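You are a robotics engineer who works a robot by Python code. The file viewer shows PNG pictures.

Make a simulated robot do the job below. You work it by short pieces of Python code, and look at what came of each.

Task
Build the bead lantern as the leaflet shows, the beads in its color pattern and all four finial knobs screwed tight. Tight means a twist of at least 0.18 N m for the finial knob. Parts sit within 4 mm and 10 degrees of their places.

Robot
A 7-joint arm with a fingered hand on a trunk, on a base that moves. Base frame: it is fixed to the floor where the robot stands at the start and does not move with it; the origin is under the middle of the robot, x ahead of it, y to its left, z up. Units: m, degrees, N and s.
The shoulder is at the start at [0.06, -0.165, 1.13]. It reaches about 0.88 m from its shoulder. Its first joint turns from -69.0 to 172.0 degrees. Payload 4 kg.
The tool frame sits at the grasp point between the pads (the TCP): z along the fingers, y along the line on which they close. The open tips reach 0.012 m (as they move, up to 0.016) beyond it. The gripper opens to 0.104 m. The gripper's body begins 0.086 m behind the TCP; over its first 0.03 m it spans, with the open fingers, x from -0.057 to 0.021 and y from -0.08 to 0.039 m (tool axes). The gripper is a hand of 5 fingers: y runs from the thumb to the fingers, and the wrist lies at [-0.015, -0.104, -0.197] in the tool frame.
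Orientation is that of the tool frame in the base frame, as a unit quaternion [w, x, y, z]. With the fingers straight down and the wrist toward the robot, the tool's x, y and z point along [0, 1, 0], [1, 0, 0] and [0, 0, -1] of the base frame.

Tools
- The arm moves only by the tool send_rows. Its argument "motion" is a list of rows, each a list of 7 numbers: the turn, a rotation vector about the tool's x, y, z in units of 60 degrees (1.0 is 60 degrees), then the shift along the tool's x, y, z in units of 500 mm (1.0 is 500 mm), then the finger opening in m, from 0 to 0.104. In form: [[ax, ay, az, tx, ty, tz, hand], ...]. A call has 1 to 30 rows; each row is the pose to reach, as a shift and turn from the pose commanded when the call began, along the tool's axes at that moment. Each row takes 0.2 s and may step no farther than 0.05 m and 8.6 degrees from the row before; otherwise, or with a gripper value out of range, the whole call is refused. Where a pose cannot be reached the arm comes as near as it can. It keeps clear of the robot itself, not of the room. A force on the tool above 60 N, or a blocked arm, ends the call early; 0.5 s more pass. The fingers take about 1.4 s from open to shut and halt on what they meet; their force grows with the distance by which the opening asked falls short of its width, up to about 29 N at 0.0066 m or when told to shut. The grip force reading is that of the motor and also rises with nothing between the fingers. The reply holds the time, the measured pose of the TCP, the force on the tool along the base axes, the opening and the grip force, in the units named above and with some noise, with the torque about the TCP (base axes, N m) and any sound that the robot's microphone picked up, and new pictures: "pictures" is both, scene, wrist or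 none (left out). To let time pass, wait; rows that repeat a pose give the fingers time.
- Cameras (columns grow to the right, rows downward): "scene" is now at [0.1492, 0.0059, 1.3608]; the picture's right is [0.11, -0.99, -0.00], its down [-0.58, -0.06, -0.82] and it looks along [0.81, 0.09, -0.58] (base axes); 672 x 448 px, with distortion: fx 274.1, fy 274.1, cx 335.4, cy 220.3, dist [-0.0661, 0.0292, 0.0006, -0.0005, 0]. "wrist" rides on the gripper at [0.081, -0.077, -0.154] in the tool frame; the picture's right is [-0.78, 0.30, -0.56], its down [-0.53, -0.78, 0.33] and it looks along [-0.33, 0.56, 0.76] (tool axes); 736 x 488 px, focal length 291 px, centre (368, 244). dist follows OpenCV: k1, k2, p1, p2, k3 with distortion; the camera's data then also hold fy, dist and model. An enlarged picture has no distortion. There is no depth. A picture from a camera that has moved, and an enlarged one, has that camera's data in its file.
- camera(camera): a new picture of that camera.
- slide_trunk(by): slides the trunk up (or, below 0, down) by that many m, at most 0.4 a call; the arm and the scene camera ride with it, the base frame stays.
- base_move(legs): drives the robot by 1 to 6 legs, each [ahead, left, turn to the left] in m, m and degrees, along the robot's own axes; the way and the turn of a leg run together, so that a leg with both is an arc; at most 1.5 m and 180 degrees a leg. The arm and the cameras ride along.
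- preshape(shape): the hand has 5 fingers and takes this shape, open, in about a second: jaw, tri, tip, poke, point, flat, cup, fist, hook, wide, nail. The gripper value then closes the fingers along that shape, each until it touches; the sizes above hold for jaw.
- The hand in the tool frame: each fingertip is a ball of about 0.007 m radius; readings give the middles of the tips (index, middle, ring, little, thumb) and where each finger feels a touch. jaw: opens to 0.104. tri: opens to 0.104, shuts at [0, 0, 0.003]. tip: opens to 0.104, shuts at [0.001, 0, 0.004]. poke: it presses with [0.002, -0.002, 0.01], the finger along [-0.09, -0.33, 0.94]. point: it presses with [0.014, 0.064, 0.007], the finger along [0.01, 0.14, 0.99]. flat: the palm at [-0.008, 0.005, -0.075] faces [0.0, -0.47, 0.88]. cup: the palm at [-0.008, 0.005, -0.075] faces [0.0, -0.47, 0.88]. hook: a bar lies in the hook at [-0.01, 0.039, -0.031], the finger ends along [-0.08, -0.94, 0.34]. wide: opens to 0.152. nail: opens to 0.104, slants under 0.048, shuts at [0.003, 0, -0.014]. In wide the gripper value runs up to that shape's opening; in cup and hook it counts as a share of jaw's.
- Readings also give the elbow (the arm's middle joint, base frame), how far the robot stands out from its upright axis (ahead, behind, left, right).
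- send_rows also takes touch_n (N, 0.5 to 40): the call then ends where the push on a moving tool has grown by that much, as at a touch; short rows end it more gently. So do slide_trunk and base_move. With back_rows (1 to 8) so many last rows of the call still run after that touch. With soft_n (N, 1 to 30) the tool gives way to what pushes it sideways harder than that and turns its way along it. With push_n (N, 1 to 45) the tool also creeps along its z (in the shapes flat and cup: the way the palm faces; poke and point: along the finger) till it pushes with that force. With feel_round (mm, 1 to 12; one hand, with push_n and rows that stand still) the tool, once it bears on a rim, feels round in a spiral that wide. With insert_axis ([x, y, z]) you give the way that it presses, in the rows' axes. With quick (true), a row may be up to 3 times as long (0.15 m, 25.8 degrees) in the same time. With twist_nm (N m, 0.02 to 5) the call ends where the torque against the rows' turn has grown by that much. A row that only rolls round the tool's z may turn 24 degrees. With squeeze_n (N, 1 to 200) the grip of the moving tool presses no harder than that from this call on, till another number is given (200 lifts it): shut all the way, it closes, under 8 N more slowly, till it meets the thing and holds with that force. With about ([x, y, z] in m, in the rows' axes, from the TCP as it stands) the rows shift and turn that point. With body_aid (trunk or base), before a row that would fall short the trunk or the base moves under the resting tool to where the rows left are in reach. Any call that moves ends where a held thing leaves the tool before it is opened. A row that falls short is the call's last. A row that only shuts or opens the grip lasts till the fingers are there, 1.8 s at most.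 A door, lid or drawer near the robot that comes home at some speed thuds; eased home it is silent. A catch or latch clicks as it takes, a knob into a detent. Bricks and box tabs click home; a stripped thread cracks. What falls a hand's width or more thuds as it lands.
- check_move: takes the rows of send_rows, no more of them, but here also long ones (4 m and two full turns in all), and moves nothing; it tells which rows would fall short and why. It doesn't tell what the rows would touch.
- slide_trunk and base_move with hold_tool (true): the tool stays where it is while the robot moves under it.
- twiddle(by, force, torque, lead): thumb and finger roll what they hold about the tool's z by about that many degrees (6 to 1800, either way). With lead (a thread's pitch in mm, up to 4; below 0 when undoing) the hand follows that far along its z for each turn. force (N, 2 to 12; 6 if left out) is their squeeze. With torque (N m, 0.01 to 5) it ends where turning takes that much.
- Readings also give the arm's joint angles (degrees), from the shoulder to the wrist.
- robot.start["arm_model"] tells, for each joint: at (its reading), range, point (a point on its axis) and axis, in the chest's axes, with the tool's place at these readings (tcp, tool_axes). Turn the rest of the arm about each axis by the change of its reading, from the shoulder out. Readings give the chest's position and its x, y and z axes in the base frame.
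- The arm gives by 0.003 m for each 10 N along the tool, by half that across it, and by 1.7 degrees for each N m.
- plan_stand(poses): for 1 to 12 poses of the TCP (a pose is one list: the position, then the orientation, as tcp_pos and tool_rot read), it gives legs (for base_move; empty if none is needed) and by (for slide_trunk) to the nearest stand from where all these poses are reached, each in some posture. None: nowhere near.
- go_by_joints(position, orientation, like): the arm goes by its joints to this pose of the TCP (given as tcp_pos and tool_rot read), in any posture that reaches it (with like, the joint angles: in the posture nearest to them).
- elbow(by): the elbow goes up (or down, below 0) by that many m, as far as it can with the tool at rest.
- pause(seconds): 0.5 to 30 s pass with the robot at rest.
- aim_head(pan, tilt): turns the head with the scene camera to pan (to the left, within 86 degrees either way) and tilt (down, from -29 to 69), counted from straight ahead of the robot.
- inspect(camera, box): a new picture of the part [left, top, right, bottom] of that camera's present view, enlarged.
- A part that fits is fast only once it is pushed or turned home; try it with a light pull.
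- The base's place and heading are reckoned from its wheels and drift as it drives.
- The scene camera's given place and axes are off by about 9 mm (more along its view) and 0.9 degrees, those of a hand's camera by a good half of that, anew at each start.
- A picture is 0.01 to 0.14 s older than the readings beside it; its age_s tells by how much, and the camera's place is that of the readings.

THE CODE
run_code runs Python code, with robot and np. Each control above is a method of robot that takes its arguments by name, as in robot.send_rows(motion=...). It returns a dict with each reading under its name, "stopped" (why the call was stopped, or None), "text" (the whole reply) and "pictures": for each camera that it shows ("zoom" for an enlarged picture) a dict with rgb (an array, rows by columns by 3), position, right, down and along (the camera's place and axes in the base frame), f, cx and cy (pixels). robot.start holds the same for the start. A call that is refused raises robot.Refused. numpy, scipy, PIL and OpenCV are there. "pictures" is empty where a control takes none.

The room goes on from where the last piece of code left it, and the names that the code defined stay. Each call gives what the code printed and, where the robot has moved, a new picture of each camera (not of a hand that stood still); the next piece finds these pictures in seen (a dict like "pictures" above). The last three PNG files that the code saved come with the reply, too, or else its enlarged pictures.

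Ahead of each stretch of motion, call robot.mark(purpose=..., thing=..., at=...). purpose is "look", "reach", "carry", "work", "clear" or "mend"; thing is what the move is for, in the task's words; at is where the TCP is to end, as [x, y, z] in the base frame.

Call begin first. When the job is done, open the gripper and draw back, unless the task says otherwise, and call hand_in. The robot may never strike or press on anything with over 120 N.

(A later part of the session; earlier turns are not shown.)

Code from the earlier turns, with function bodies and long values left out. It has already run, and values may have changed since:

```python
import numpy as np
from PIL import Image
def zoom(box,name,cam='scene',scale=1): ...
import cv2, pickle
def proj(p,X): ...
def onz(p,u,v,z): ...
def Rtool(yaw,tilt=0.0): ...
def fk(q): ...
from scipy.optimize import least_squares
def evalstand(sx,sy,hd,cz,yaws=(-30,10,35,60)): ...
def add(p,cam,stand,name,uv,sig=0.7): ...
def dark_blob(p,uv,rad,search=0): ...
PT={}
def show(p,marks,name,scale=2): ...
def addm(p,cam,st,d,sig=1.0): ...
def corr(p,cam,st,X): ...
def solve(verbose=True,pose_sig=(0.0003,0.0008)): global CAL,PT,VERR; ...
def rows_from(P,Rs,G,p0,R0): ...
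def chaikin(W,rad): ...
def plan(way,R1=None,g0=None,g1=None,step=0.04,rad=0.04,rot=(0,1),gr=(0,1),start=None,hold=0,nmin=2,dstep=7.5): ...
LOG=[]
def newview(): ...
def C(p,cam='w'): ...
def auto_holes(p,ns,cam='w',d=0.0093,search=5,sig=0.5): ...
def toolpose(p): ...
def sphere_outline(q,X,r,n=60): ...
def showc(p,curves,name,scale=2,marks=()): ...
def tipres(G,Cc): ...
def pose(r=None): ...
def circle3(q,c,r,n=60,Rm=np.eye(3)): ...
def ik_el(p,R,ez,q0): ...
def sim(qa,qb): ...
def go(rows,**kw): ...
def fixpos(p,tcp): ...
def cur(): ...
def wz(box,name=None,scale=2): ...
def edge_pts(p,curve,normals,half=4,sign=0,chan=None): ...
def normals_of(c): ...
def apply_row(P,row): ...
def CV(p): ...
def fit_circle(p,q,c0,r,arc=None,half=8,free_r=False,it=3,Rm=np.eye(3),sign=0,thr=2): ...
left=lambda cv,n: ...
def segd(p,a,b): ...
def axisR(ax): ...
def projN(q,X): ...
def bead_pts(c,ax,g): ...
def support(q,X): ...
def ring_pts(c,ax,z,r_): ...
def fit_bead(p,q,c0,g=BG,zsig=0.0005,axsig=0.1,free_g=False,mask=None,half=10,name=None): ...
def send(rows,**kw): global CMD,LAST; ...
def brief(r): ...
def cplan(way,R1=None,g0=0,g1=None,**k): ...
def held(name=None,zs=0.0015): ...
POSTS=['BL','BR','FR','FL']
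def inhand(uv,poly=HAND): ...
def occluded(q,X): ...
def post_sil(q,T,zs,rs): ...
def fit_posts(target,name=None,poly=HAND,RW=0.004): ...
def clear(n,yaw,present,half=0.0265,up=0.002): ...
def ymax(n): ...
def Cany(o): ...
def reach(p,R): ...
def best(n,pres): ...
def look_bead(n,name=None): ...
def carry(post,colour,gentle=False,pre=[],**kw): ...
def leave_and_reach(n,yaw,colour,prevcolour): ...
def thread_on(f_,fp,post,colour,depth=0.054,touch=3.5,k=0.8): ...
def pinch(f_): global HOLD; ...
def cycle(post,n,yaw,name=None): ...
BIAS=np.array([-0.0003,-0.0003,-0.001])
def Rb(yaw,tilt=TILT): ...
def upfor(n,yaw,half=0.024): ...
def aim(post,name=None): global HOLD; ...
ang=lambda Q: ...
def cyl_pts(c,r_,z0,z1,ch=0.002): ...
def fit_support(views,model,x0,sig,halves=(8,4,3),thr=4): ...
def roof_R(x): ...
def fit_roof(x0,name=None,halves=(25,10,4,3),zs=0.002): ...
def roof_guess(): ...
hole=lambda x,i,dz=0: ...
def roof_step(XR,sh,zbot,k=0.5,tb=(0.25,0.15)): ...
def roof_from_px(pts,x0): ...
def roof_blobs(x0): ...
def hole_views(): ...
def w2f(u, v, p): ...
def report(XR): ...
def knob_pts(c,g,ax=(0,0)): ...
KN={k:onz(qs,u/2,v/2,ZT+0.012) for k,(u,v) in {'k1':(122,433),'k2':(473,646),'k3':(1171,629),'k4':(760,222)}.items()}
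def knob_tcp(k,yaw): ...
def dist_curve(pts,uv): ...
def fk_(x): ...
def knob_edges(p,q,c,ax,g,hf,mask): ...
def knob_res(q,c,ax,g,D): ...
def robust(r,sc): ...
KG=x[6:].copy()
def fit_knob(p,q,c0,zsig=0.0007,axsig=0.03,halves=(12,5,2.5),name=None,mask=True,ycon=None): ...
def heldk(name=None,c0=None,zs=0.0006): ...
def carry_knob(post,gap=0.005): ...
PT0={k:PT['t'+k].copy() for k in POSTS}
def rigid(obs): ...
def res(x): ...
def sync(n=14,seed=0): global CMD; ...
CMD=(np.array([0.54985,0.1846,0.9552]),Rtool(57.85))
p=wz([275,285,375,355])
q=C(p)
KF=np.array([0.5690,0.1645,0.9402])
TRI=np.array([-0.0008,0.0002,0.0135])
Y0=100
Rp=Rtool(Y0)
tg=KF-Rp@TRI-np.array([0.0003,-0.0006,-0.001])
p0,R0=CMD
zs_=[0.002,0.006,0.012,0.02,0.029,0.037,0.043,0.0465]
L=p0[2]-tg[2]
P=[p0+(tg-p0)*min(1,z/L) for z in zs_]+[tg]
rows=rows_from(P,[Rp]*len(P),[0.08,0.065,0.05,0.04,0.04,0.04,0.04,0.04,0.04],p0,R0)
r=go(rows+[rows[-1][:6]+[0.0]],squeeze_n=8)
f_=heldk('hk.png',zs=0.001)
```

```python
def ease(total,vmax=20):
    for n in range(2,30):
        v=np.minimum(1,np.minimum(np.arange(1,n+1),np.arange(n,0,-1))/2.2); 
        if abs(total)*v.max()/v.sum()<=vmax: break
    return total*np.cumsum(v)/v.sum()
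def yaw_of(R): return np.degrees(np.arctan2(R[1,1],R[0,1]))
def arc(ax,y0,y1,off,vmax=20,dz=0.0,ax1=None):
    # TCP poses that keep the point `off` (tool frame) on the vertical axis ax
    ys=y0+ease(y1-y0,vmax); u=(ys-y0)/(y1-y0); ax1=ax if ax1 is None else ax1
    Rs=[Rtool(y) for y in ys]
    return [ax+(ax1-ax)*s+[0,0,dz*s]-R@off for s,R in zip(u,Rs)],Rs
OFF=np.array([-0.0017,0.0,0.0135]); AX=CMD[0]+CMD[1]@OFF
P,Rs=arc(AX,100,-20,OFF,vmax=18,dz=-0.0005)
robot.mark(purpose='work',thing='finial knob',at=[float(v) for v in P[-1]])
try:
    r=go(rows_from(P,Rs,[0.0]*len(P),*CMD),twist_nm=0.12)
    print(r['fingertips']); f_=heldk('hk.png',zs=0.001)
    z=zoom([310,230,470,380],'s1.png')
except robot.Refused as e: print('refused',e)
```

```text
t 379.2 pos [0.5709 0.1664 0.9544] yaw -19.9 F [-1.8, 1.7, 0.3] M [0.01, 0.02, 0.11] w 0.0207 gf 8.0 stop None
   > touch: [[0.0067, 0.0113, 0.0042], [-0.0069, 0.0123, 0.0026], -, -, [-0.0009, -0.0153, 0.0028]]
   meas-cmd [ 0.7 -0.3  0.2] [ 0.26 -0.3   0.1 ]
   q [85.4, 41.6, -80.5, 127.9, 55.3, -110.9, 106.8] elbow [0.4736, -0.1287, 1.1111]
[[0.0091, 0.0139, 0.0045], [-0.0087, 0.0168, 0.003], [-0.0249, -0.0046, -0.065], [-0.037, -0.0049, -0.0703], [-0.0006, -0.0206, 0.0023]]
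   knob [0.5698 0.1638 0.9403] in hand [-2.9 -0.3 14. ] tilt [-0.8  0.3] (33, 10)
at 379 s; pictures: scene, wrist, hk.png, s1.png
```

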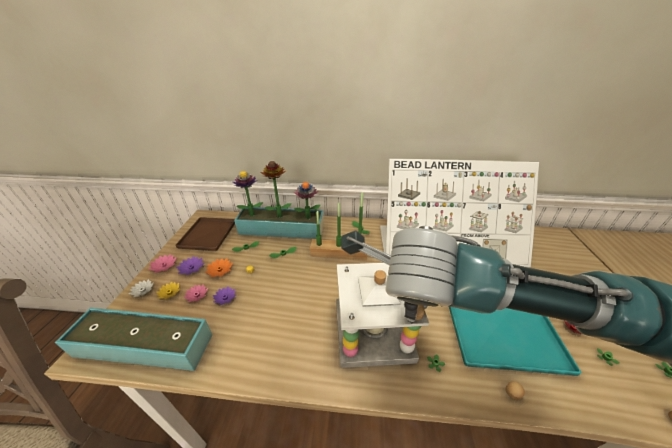

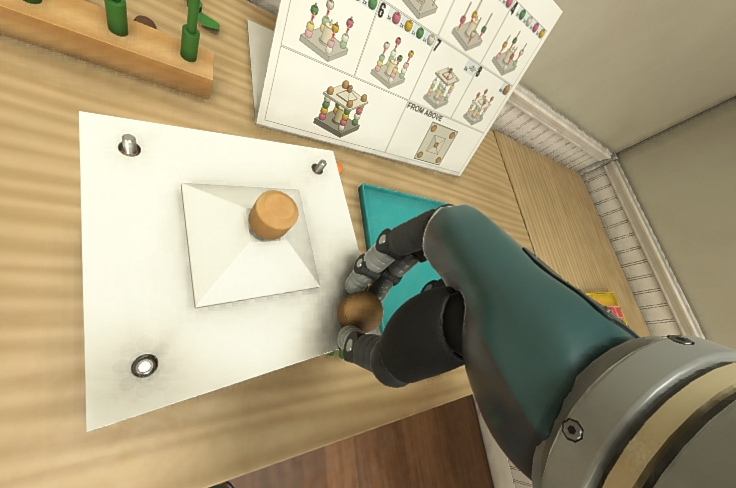

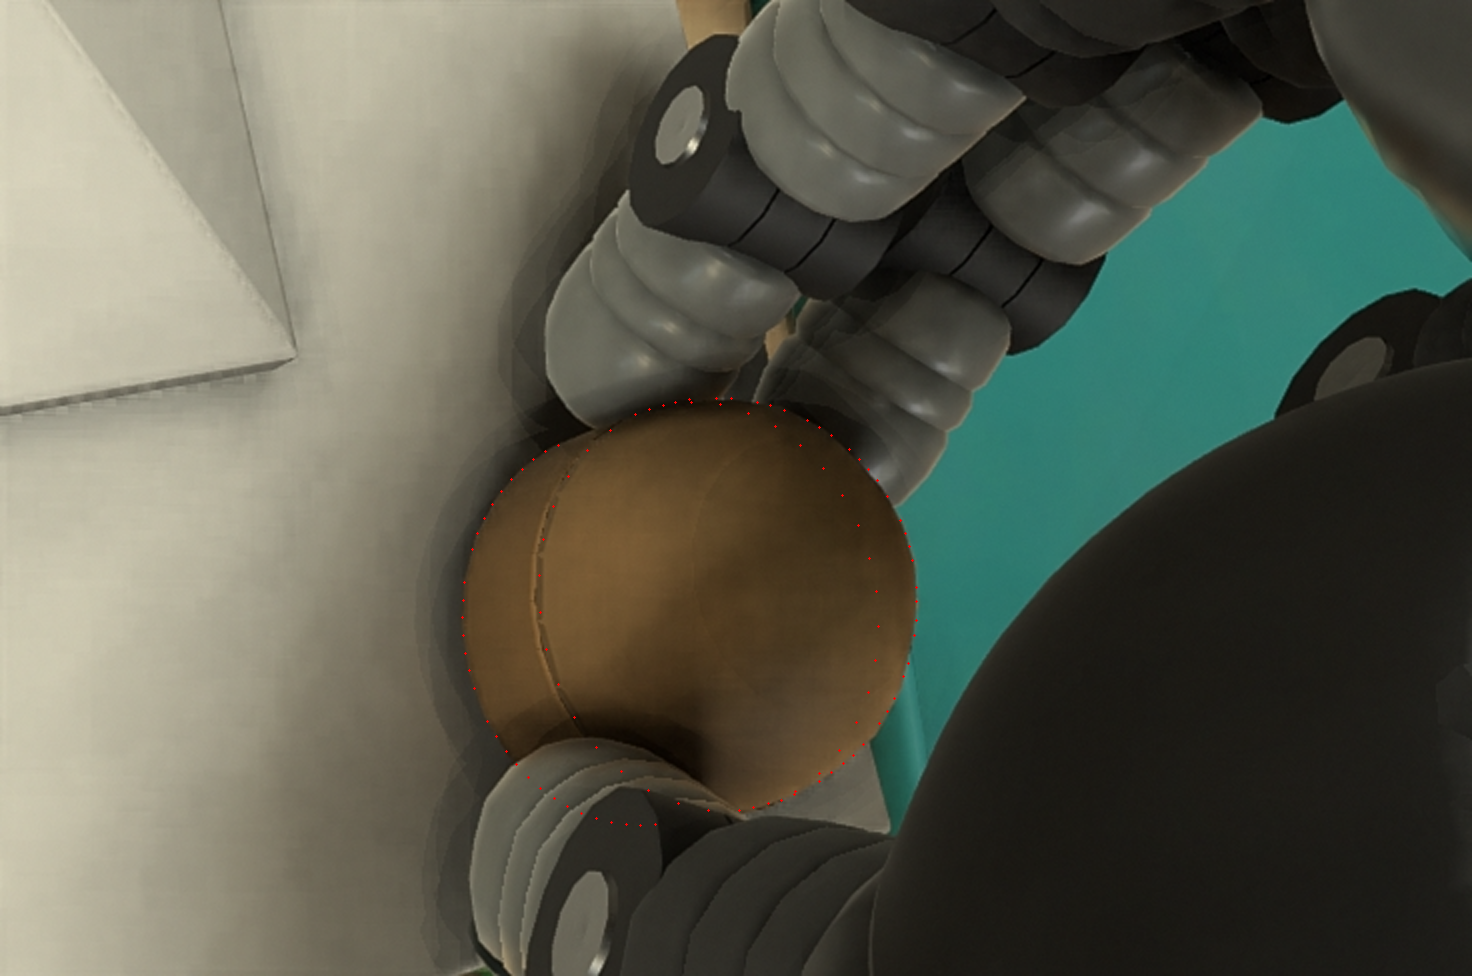

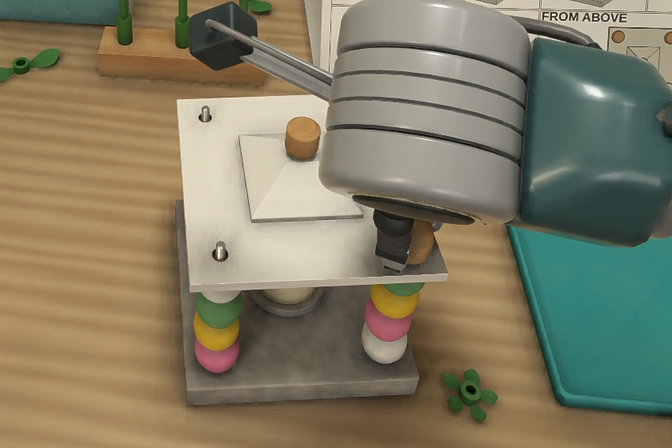

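```python
print(robot.camera(camera='wrist').keys())
for i in range(2):
    r=robot.pause(seconds=1.0); print(r['ft_force'],r['moment'],r['gripper_force'])
print(r['text']); LAST=r
print(np.array([l[1]['moment'] for l in LOG[-60:]]).std(0),np.array([l[1]['moment'] for l in LOG[-60:]]).mean(0))
```

```text
dict_keys(['stopped', 'text', 'taken', 'pictures'])
[-2.4, 2.0, 1.3] [0.02, -0.02, 0.09] 8.3
[-2.0, 1.6, 0.3] [0.01, 0.0, 0.08] 7.9
clock: 381.2
tcp_pos: [0.5712, 0.1663, 0.9542]
tool_rot: [-0.001, 0.818, 0.575, 0.002]
ft_force: [-2.0, 1.6, 0.3]
mean force: [-2.51, 2.29, 0.24]
moment: [0.01, 0.0, 0.08]
grip_width: 0.0206
gripper_force: 7.9
shape: tri
fingertips: [[0.0091, 0.0139, 0.0045], [-0.0101, 0.0172, 0.0035], [-0.0249, -0.0046, -0.065], [-0.037, -0.0049, -0.0703], [0.0002, -0.0202, 0.0036]]
touch: [[0.006, 0.0098, 0.0034], [-0.0075, 0.0111, 0.0028], -, -, [0.0006, -0.0148, 0.0026]]
joint angles: [85.4, 41.5, -80.5, 127.8, 55.4, -110.9, 106.7]
elbow: [0.4736, -0.1287, 1.1111]
trunk travel left (down, up): [-0.624, 0.286]
robot x, y, heading: [0.0885, 0.1828, 9.6]
stands out: [0.518, 0.24, 0.24, 0.446]
chest position: [0.0934, 0.1854, 1.1289]
chest axes: [[0.9859, 0.1676, -0.002], [-0.1676, 0.9859, 0.0018], [0.0022, -0.0014, 1.0]]
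head pan, tilt: [6.5, 35.4]
[0.01760682 0.020846   0.0254209 ] [ 4.04768811e-19 -2.33333333e-03  6.66666667e-04]
at 381 s; pictures: scene, wrist
```

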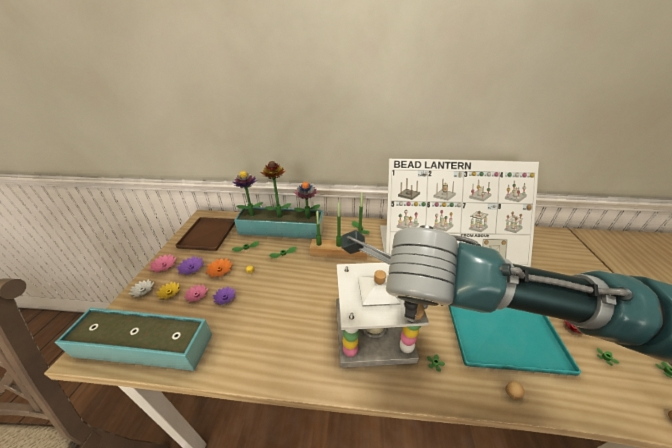

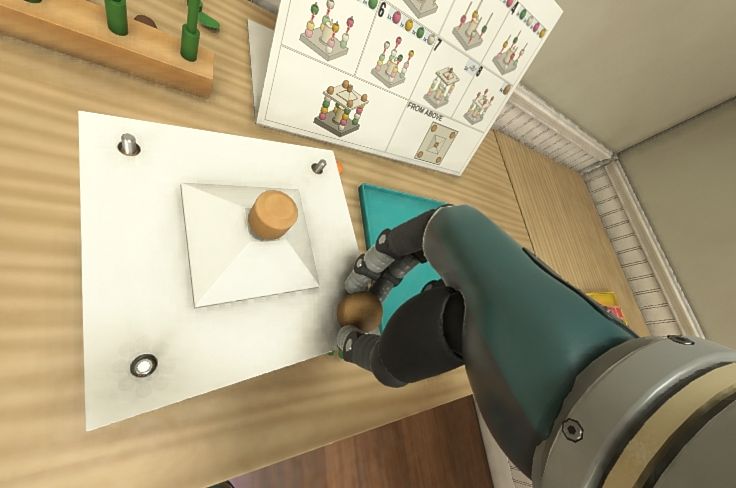

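```python
newview()
V={}
for k,(u,v) in dict(FL=(145,366),BL=(128,145),BR=(319,167)).items():
    V[k]=wz([u-31,v-21,u+31,v+21])
im=np.concatenate([V[k]['rgb'] for k in V],0); Image.fromarray(im).save('a.png')
```

```text
at 381 s; pictures: a.png
```

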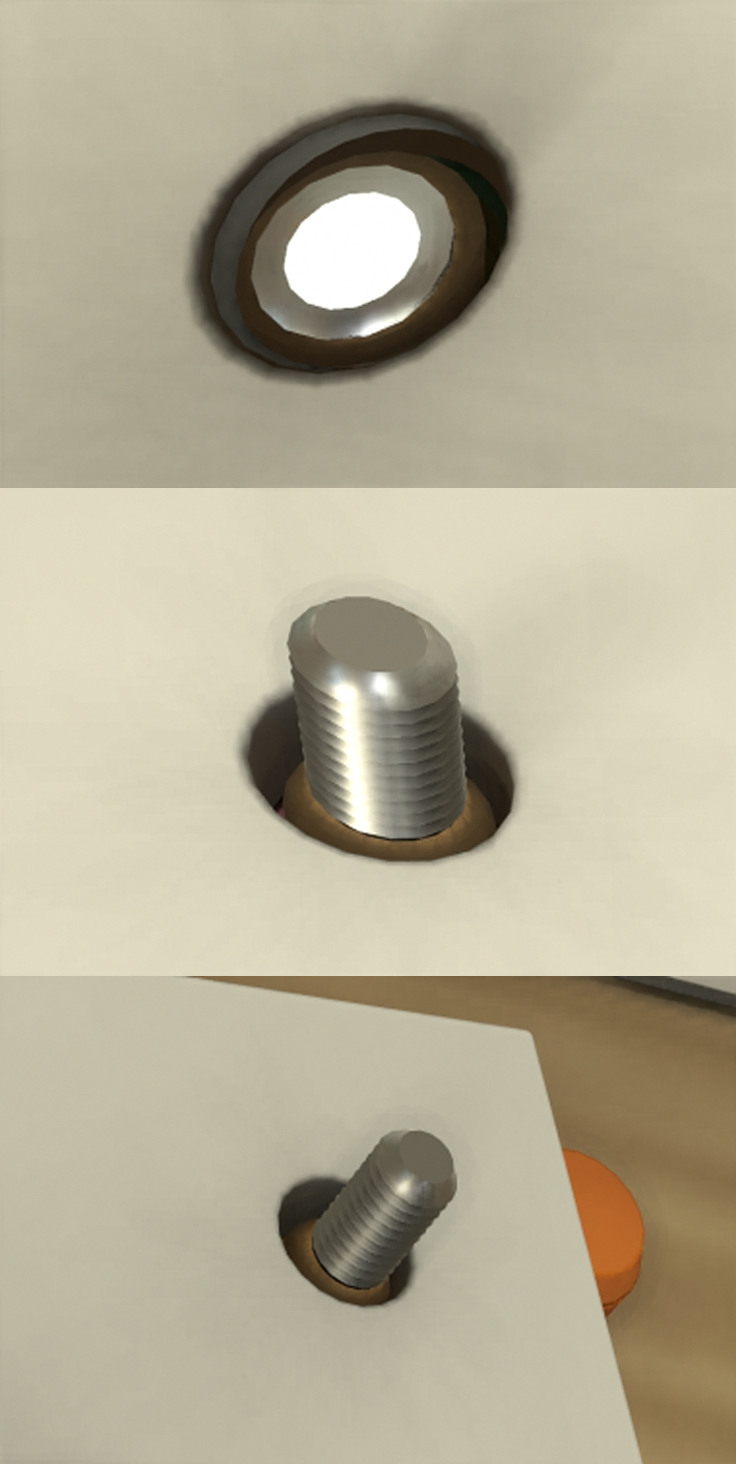

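```python
cen0=np.mean([PT0[k] for k in POSTS],0); LOC={k:(PT0[k]-cen0)[:2] for k in POSTS}
def lpt(x,k):
    c,s=np.cos(x[3]),np.sin(x[3]); return np.r_[x[:2]+np.array([[c,-s],[s,c]])@LOC[k],x[2]]
def lfit(obs,z0):
    s=least_squares(lambda x:np.concatenate([proj(C(V[k]),lpt(x,k))-np.array(obs[k]) for k in obs]),np.r_[0.605,0.239,z0,0.14],x_scale=[1e-3]*3+[1e-2])
    print(s.x[:3].round(4),np.degrees(s.x[3]).round(2),s.fun.round(1)); return s.x
xt=lfit(dict(FL=(352,251),BL=(371,635-488),BR=(427,1158-976)),0.95)
xh=lfit(dict(FL=(357,240),BL=(381,772-488),BR=(346,1241-976)),0.938)
print('FR axis',lpt(xt,'FR'),lpt(xh,'FR'))
p=wz([310,250,420,350]); q=C(p)
for z0 in (0.938,0.939,0.940,0.941):
    f_=fit_knob(p,q,np.r_[lpt(xt,'FR')[:2],z0],zsig=0.00005,axsig=0.002); print(z0,f_['c'].round(4),((f_['c']-lpt(xt,'FR'))[:2]*1e3).round(2),f_['n'])
```

```text
[0.6057 0.2377 0.9504] 8.25 [ 0.   0.1  0.1 -0.1 -0.2  0. ]
[0.6064 0.2381 0.9388] 8.33 [-0.1 -0.3 -0.3  0.5  0.6 -0.3]
FR axis [0.56930363 0.16432587 0.95040076] [0.57008571 0.16465868 0.93883595]
0.938 [0.5703 0.1626 0.938 ] [ 1.01 -1.68] (20, 11)
0.939 [0.57   0.1632 0.939 ] [ 0.73 -1.17] (28, 9)
0.94 [0.5697 0.1637 0.94  ] [ 0.41 -0.58] (38, 11)
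0.941 [0.5694 0.1643 0.941 ] [0.14 0.  ] (32, 12)
at 381 s; pictures: 857_zoom.png
```

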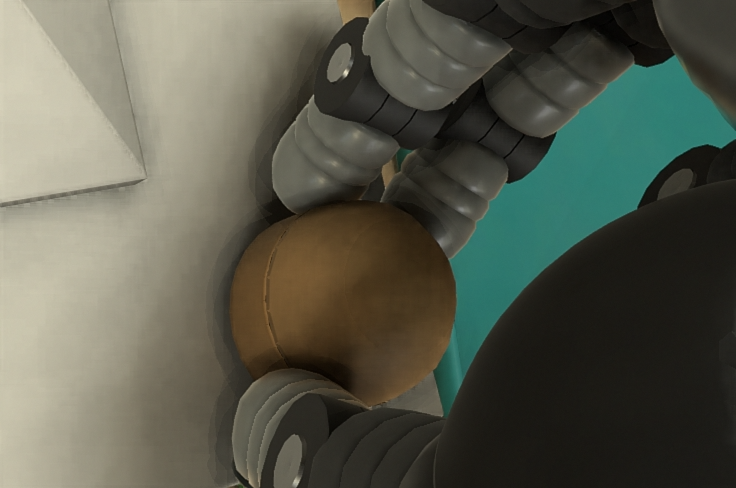

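```python
print(AX, CMD[0]+CMD[1]@OFF)
AX=CMD[0]+CMD[1]@OFF
AX1=np.array([0.5694,0.1648,AX[2]-0.0003])
P,Rs=arc(AX,-20,100,OFF,vmax=23,ax1=AX1)
P=[CMD[0]]+P+[P[-1]]; Rs=[CMD[1]]+Rs+[Rs[-1]]; G=[0.034]*(len(P)-1)+[0.0]
robot.mark(purpose='work',thing='finial knob',at=[float(v) for v in P[-1]])
r=go(rows_from(P,Rs,G,*CMD),squeeze_n=18); print(r['fingertips'])
AX=AX1
ys=100-np.array([3,7,11,15,19,23,27,31,35,38]); Rs=[Rtool(y) for y in ys]; P=[AX-R@OFF for R in Rs]
r=go(rows_from(P,Rs,[0.0]*len(P),*CMD),twist_nm=0.2); print(r['fingertips'])
f_=heldk('hk.png',zs=0.001)
```

```text
[0.56962106 0.16505932 0.9412    ] [0.56962106 0.16505932 0.9407    ]
t 385.5 pos [0.5668 0.165  0.9544] yaw 99.9 F [-1.8, -1.2, 0.6] M [-0.01, 0.01, 0.03] w 0.0197 gf 17.5 stop None
   > touch: [[0.0057, 0.0124, 0.0045], [-0.0069, 0.0129, 0.0033], -, -, [0.0, -0.0129, 0.0029]]
   meas-cmd [-1.   0.5  0.5] [ 0.38  0.19 -0.15]
   q [80.7, 56.0, -74.6, 107.6, 111.4, -70.3, -41.8] elbow [0.4238, -0.199, 1.102]
[[0.0083, 0.0152, 0.0048], [-0.0093, 0.0161, 0.0032], [-0.0241, -0.0069, -0.0608], [-0.0349, -0.0087, -0.0656], [-0.0006, -0.0181, 0.003]]
t 388.7 pos [0.5665 0.1655 0.9535] yaw 62.3 F [-1.1, -1.4, -0.1] M [0.03, -0.03, 0.2] w 0.0183 gf 18.0 stop None
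   > touch: [[0.008, 0.0112, 0.0046], [-0.0068, 0.0122, 0.0036], -, -, [-0.0003, -0.0133, 0.0029]]
   meas-cmd [-1.4 -0.1 -0.4] [ 0.25 -0.11  0.3 ]
   q [82.6, 61.9, -77.9, 122.2, 84.8, -59.8, 8.4] elbow [0.4007, -0.2225, 1.1149]
[[0.0094, 0.0145, 0.0042], [-0.0075, 0.0167, 0.0029], [-0.0249, -0.004, -0.0659], [-0.0362, -0.0059, -0.0708], [-0.0005, -0.0175, 0.0035]]
   knob [0.5682 0.1651 0.9401] in hand [-1.7  0.4 13.4] tilt [-0.7 -0.6] (40, 17)
at 389 s; pictures: scene, wrist, hk.png
```

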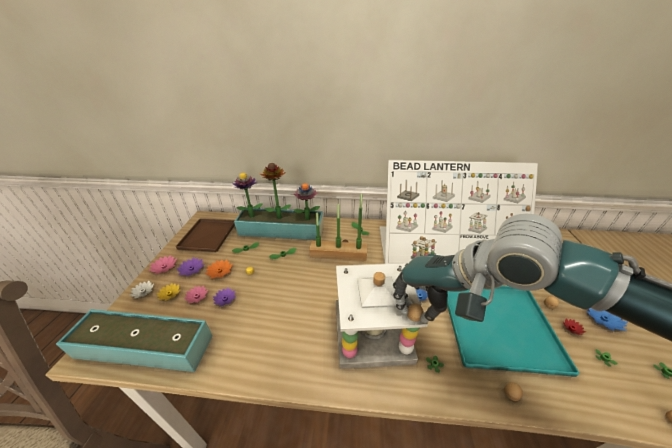

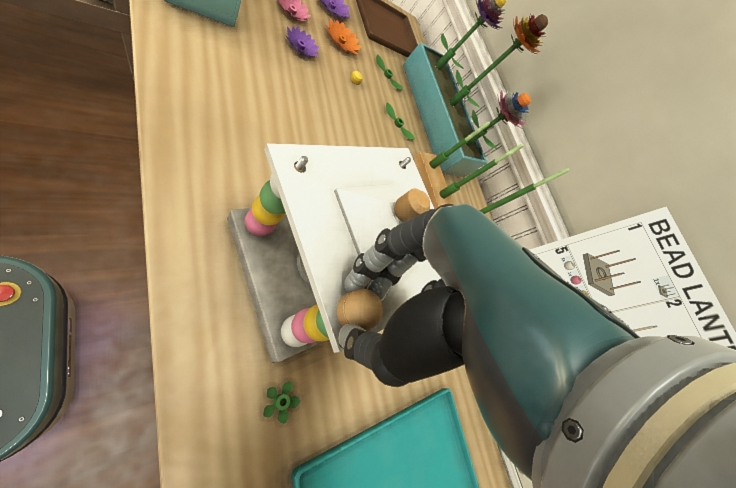

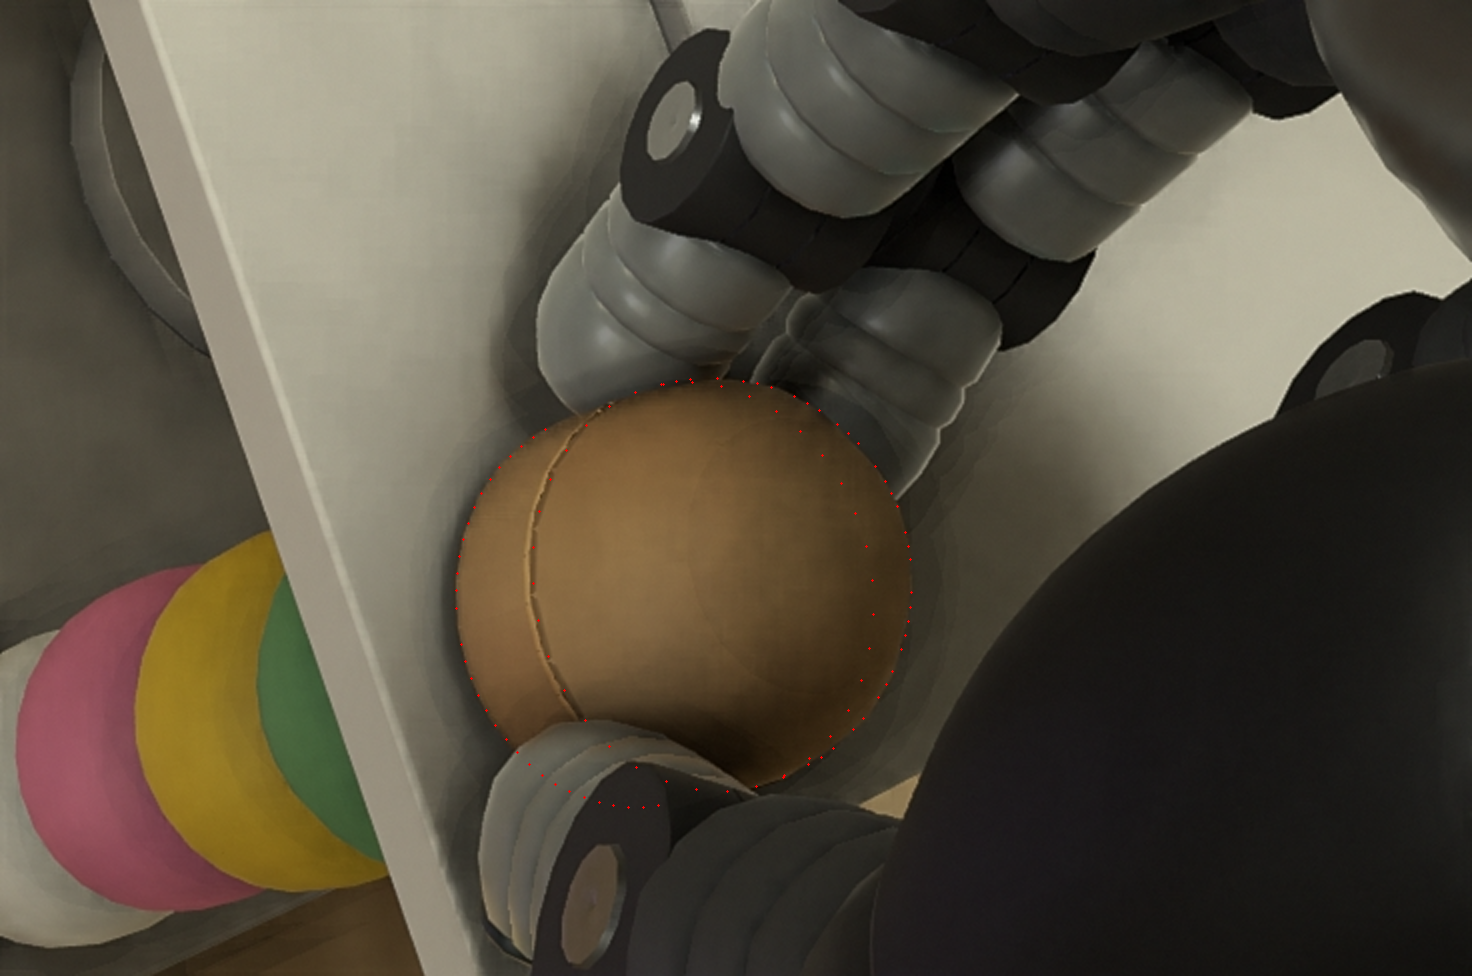

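```python
def twist_read(n=3):
    global LAST
    M=[LAST['moment'][2]]
    for i in range(n):
        r=robot.pause(seconds=0.5); M.append(r['moment'][2])
    LAST=r; print('   twist',M,'mean',np.mean(M).round(3),'F',r.get('mean force'),'gf',r['gripper_force']); return np.mean(M)
y=yaw_of(CMD[1]); ys=y-np.array([2,5,8,11,14,17,19]); Rs=[Rtool(v) for v in ys]; P=[AX-R@OFF for R in Rs]
r=go(rows_from(P,Rs,[0.0]*len(P),*CMD),twist_nm=0.08,squeeze_n=25); print(r['fingertips'])
twist_read(3)
f_=heldk('hk.png',zs=0.001)
z=zoom([310,230,470,380],'s1.png')
```

```text
t 390.5 pos [0.5685 0.1661 0.9543] yaw 43.3 F [-2.4, 0.5, 0.4] M [0.03, 0.04, 0.22] w 0.0176 gf 25.0 stop None
   > touch: [[0.0059, 0.0115, 0.004], [-0.0092, 0.0117, 0.0025], -, -, [-0.0007, -0.0143, 0.0028]]
   meas-cmd [0.3 0.  0.4] [ 0.41 -0.08  0.35]
   q [82.7, 60.9, -78.2, 127.8, 69.5, -65.3, 36.3] elbow [0.4024, -0.2171, 1.1134]
[[0.0071, 0.0153, 0.004], [-0.0102, 0.0153, 0.0032], [-0.0249, -0.004, -0.0659], [-0.0362, -0.0059, -0.0708], [-0.0009, -0.0181, 0.0032]]
   twist [0.22, 0.23, 0.23, 0.25] mean 0.232 F [-2.63, -0.04, -0.17] gf 25.0
   knob [0.5705 0.1649 0.9409] in hand [-2.2  0.5 13.4] tilt [-0.8 -0.5] (34, 17)
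at 392 s; pictures: scene, wrist, hk.png, s1.png
```

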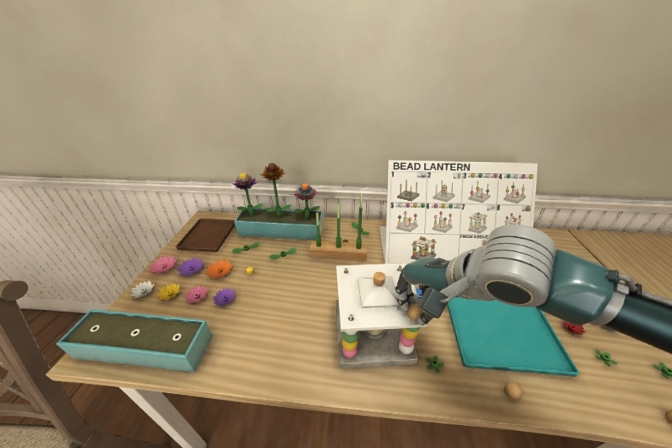

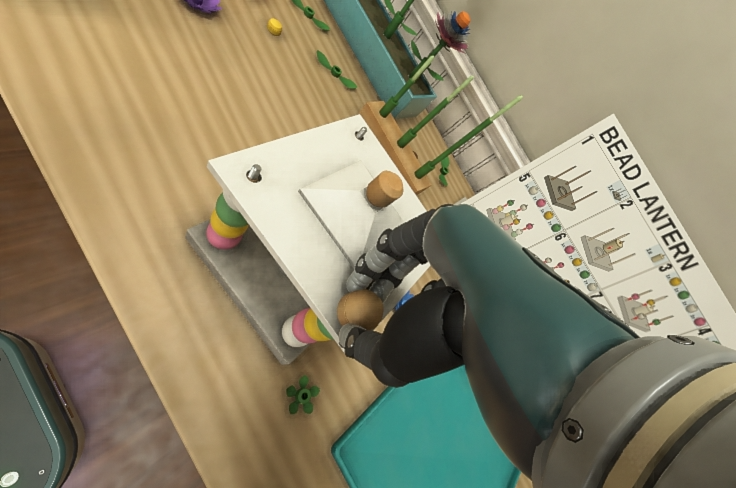

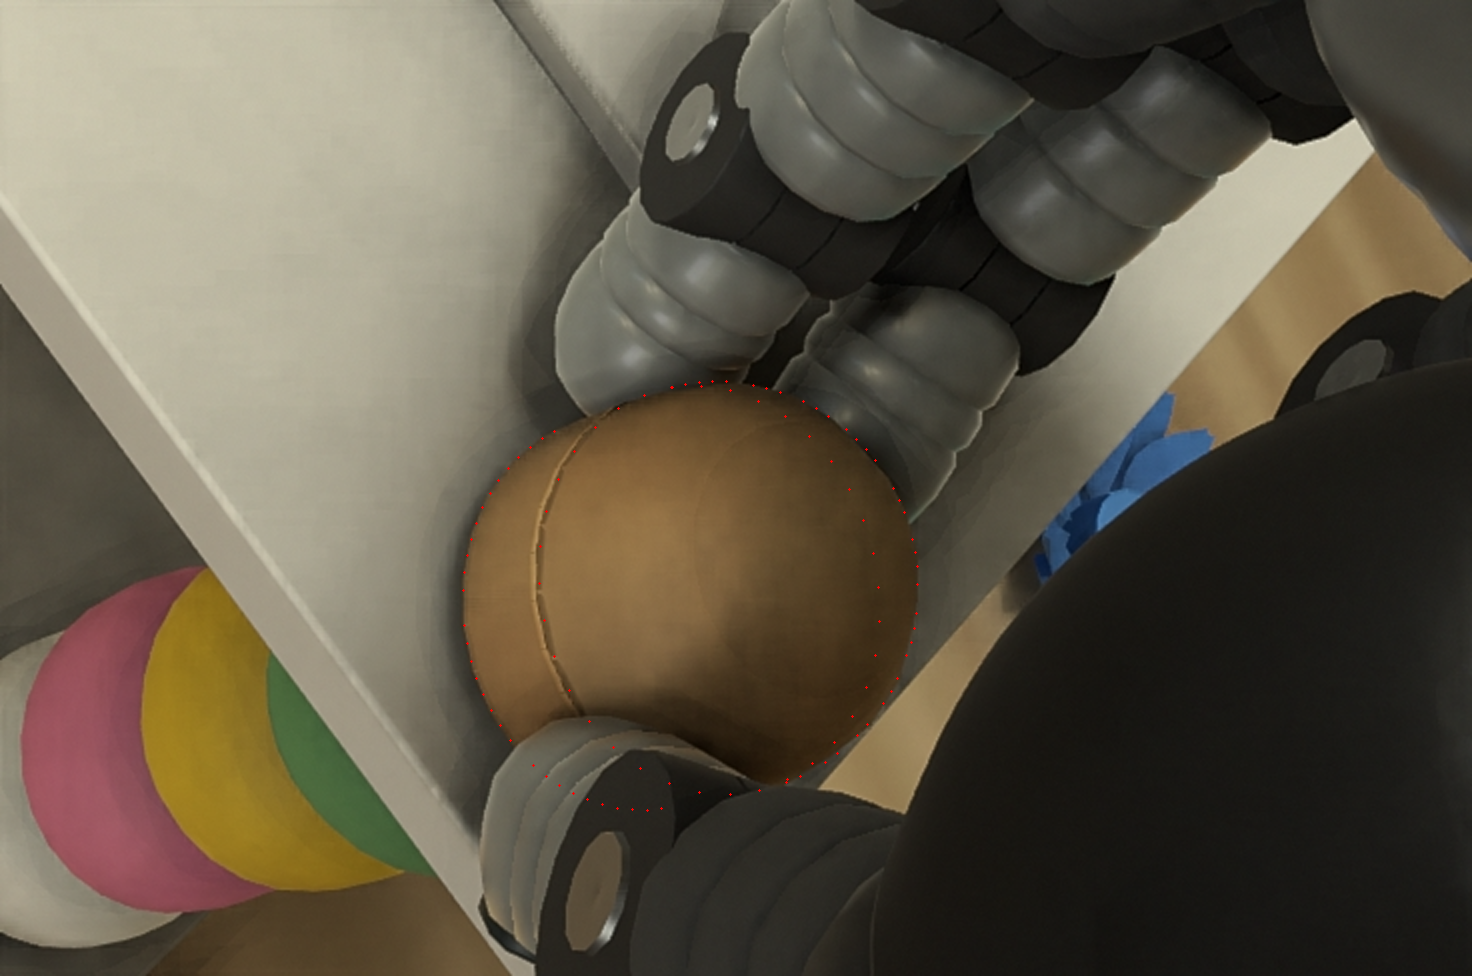

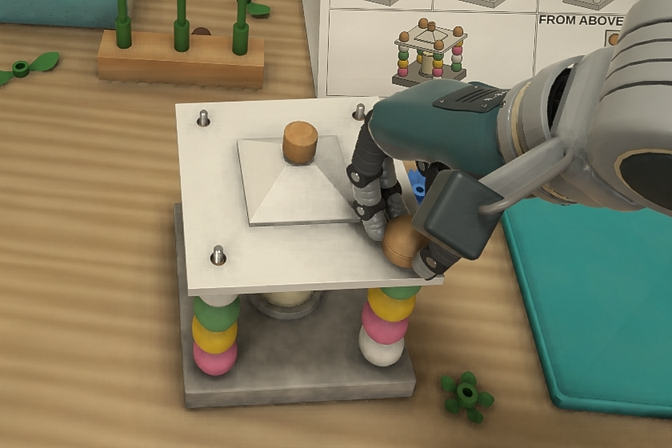

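```python
def tip_model(T):
    a=np.linspace(0,2*np.pi,48,endpoint=False); cs=np.c_[np.cos(a),np.sin(a),0*a]
    return np.r_[T+cs*0.002,T+cs*0.00295-[0,0,0.001],T+cs*0.00295-[0,0,0.004]]
def tipfit(k,T0=None,tiles=None):
    T0=PT['t'+k] if T0 is None else T0
    uv=proj(C(wz([0,0,736,488])),T0-[0,0,0.004])
    if not(31<uv[0]<705 and 21<uv[1]<467): print('   tip',k,'out of view',uv.round()); return None
    p=wz([uv[0]-31,uv[1]-21,uv[0]+31,uv[1]+21]); q=C(p); g=cv2.GaussianBlur(p['rgb'].astype(np.float32).mean(2),(0,0),1.2)
    T=T0.copy(); up=proj(q,T+[0,0,0.001])-proj(q,T); up/=np.linalg.norm(up); a0=np.arctan2(up[1],up[0])
    ppm=q['f']/((T-q['position'])@q['along'])*1e-3
    # coarse: template of tip and hole against darkness
    m=np.zeros(g.shape,np.uint8); cv2.fillConvexPoly(m,cv2.convexHull(projN(q,np.r_[tip_model(T),tip_model(T-[0,0,0.008])]).astype(np.int32)),1)
    cv2.fillConvexPoly(m,cv2.convexHull(circle3(q,T-[0,0,0.0115],0.0052).astype(np.int32)),1)
    ring=cv2.dilate(m,np.ones((int(2*ppm)|1,)*2,np.uint8))-m; K=m/m.sum()-ring/ring.sum()
    ys,xs=np.nonzero(m+ring); y0,y1,x0,x1=ys.min(),ys.max()+1,xs.min(),xs.max()+1
    S=cv2.matchTemplate(g,K[y0:y1,x0:x1].astype(np.float32),cv2.TM_CCORR); yy,xx=np.mgrid[:S.shape[0],:S.shape[1]]
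    S[np.hypot(yy-y0,xx-x0)>4*ppm]=1e9; iy,ix=np.unravel_index(S.argmin(),S.shape)
    T=onz(q,*(proj(q,T)+[ix-x0,iy-y0]),T[2])
    A=a0+np.radians(np.linspace(-90,90,37)); N=np.c_[np.cos(A),np.sin(A)]
    for hf in (0.9,0.45):
        U=projN(q,tip_model(T)[:96]); cv=U[(U@N.T).argmax(0)]; e=edge_pts(p,cv,N,hf*ppm,sign=1); ok=np.isfinite(e[:,0])&(e[:,1]>1.5)
        h=((cv+e[:,:1]*N)*N).sum(1)
        s=least_squares(lambda x:((projN(q,tip_model(T+[x[0],x[1],0])[:96])@N.T).max(0)-h)[ok],np.zeros(2),loss='cauchy',f_scale=1.0,x_scale=1e-4); T=T+[*s.x,0]
    if tiles is not None:
        im=np.ascontiguousarray(p['rgb']).copy()
        for w in projN(q,tip_model(T)[:96:2]): cv2.circle(im,(int(w[0]),int(w[1])),1,(255,0,0),-1)
        tiles.append(im)
    print('   tip',k,T.round(4),'vs map mm',((T-T0)[:2]*1e3).round(1),'n',int((np.abs(s.fun)<1.5).sum())); return T
for k in POSTS: PT['t'+k]=np.r_[lpt(xt,k)[:2],0.9498]
tl=[]; newview(); O={k:tipfit(k,tiles=tl) for k in ('FL','BL')}
Image.fromarray(np.concatenate(tl,0)).save('a.png')
```

```text
tip FL [0.5336 0.2754 0.9498] vs map mm [1.2 1.3] n 32
   tip BL [0.6447 0.3126 0.9498] vs map mm [2.6 1.5] n 20
at 392 s; pictures: a.png
```

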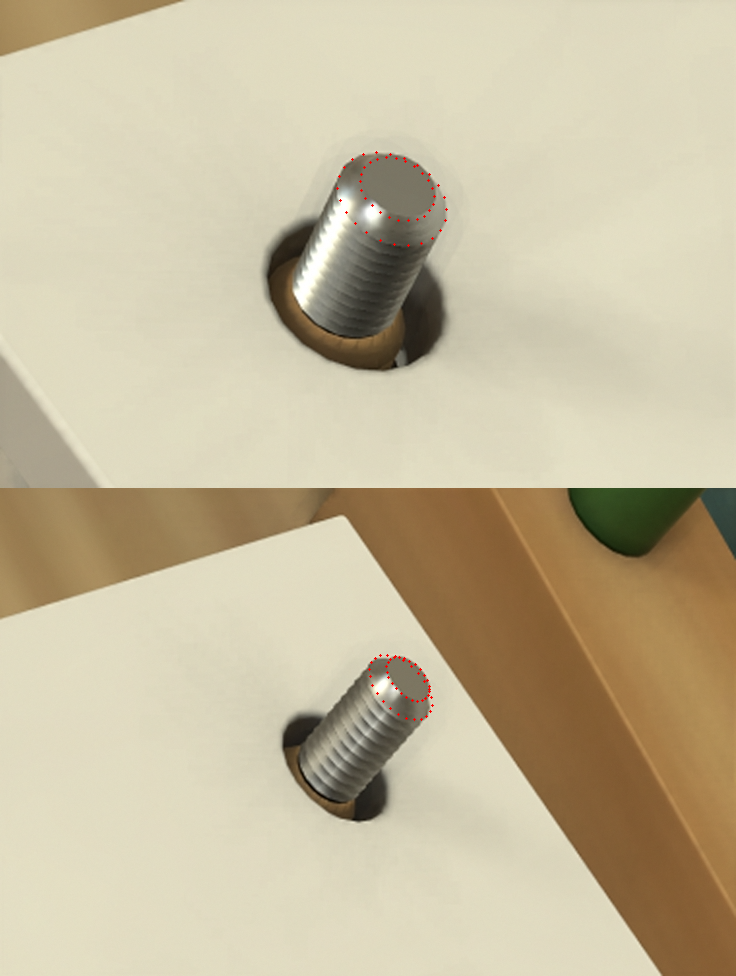

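```python
S=robot.camera(camera='scene')['pictures']['scene']
zs=zoom([430,270,672,440],'s1.png',scale=2)
q=C(zs,'s')
showc(zs,[support(q,knob_pts(np.r_[KN[k][:2],0.8003],KG,np.zeros(2)))[0] for k in ('k2','k3','k4')],'s1.png')
```

```text
at 392 s; pictures: s1.png
```

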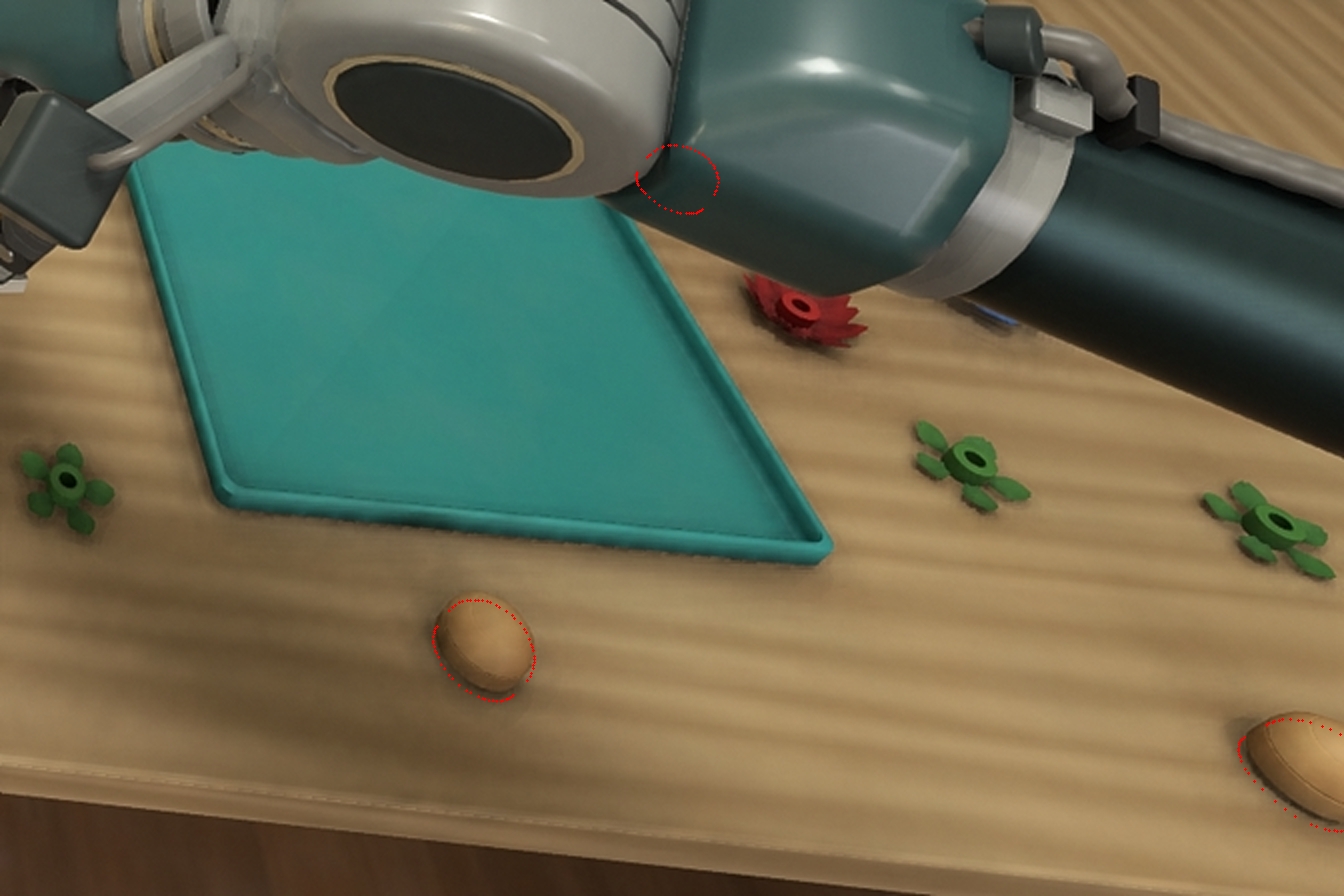

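```python
KN['k2']=np.array([0.5457,-0.0425,0.8003]); KN['k3']=np.array([0.580,-0.301,0.8003]); KN['k4']=np.array([0.797,-0.183,0.8003])
TRI=np.array([-0.0012,0.0001,0.0140])
def to_knob(k,yaw,via,rot=(0.2,0.85),zc=0.992,rad=None):
    R=Rtool(yaw); tg=KN[k]-R@TRI-BIAS+[0,0,0.034]; p0=CMD[0]
    robot.mark(purpose='clear',thing='finial knob',at=[float(p0[0]),float(p0[1]),zc])
    send([[0,0,0,0,0,0,0.033]],squeeze_n=8)
    robot.mark(purpose='reach',thing='finial knob',at=[float(v) for v in tg])
    way=[np.r_[p0[:2],zc]]+[np.array(v) for v in via]+[np.r_[tg[:2],0.90],tg]
    return go(cplan(way,R,0.033,0.042,rad=rad or [0.015]+[0.05]*len(via)+[0.035],rot=rot,gr=(0.15,0.4),step=0.042,hold=1))
def look_knob(k,name='a.png'):
    newview(); uv=proj(C(wz([0,0,736,488])),KN[k]+[0,0,0.012]); p=wz([uv[0]-54,uv[1]-38,uv[0]+54,uv[1]+38])
    f_=fit_knob(p,C(p),KN[k],zsig=0.0008,axsig=0.005,halves=(30,12,5,2.5),mask=False,name=name); t,R=cur()
    print('   knob',f_['c'].round(4),'vs map',((f_['c']-KN[k])*1e3).round(1),f_['n']); return f_
r=to_knob('k2',70,[[0.556,0.06,0.995]])
fk2=look_knob('k2')
```

```text
t 393.6 pos [0.5678 0.1644 0.9541] yaw 43.1 F [-0.6, -0.3, -0.5] M [0.01, 0.06, -0.01] w 0.0336 gf 0.1 stop None
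   > mean force: [-0.94, -0.16, 0.01]
   meas-cmd [-0.4 -1.7  0.2] [ 0.18 -0.03  0.1 ]
t 396.1 pos [ 0.5463 -0.0419  0.8489] yaw 70.1 F [0.0, 0.1, 0.3] M [-0.01, 0.02, -0.01] w 0.0423 gf 0.1 stop None
   meas-cmd [ 1.4 -0.  -0.4] [ 0.19 -0.12  0.07]
   q [65.5, 90.0, -81.2, 113.2, 112.3, -48.0, -50.5] elbow [0.2521, -0.2974, 1.1301]
   knob [ 0.5465 -0.0426  0.8013] vs map [ 0.8 -0.1  1. ] (63, 25)
at 396 s; pictures: scene, wrist, a.png
```

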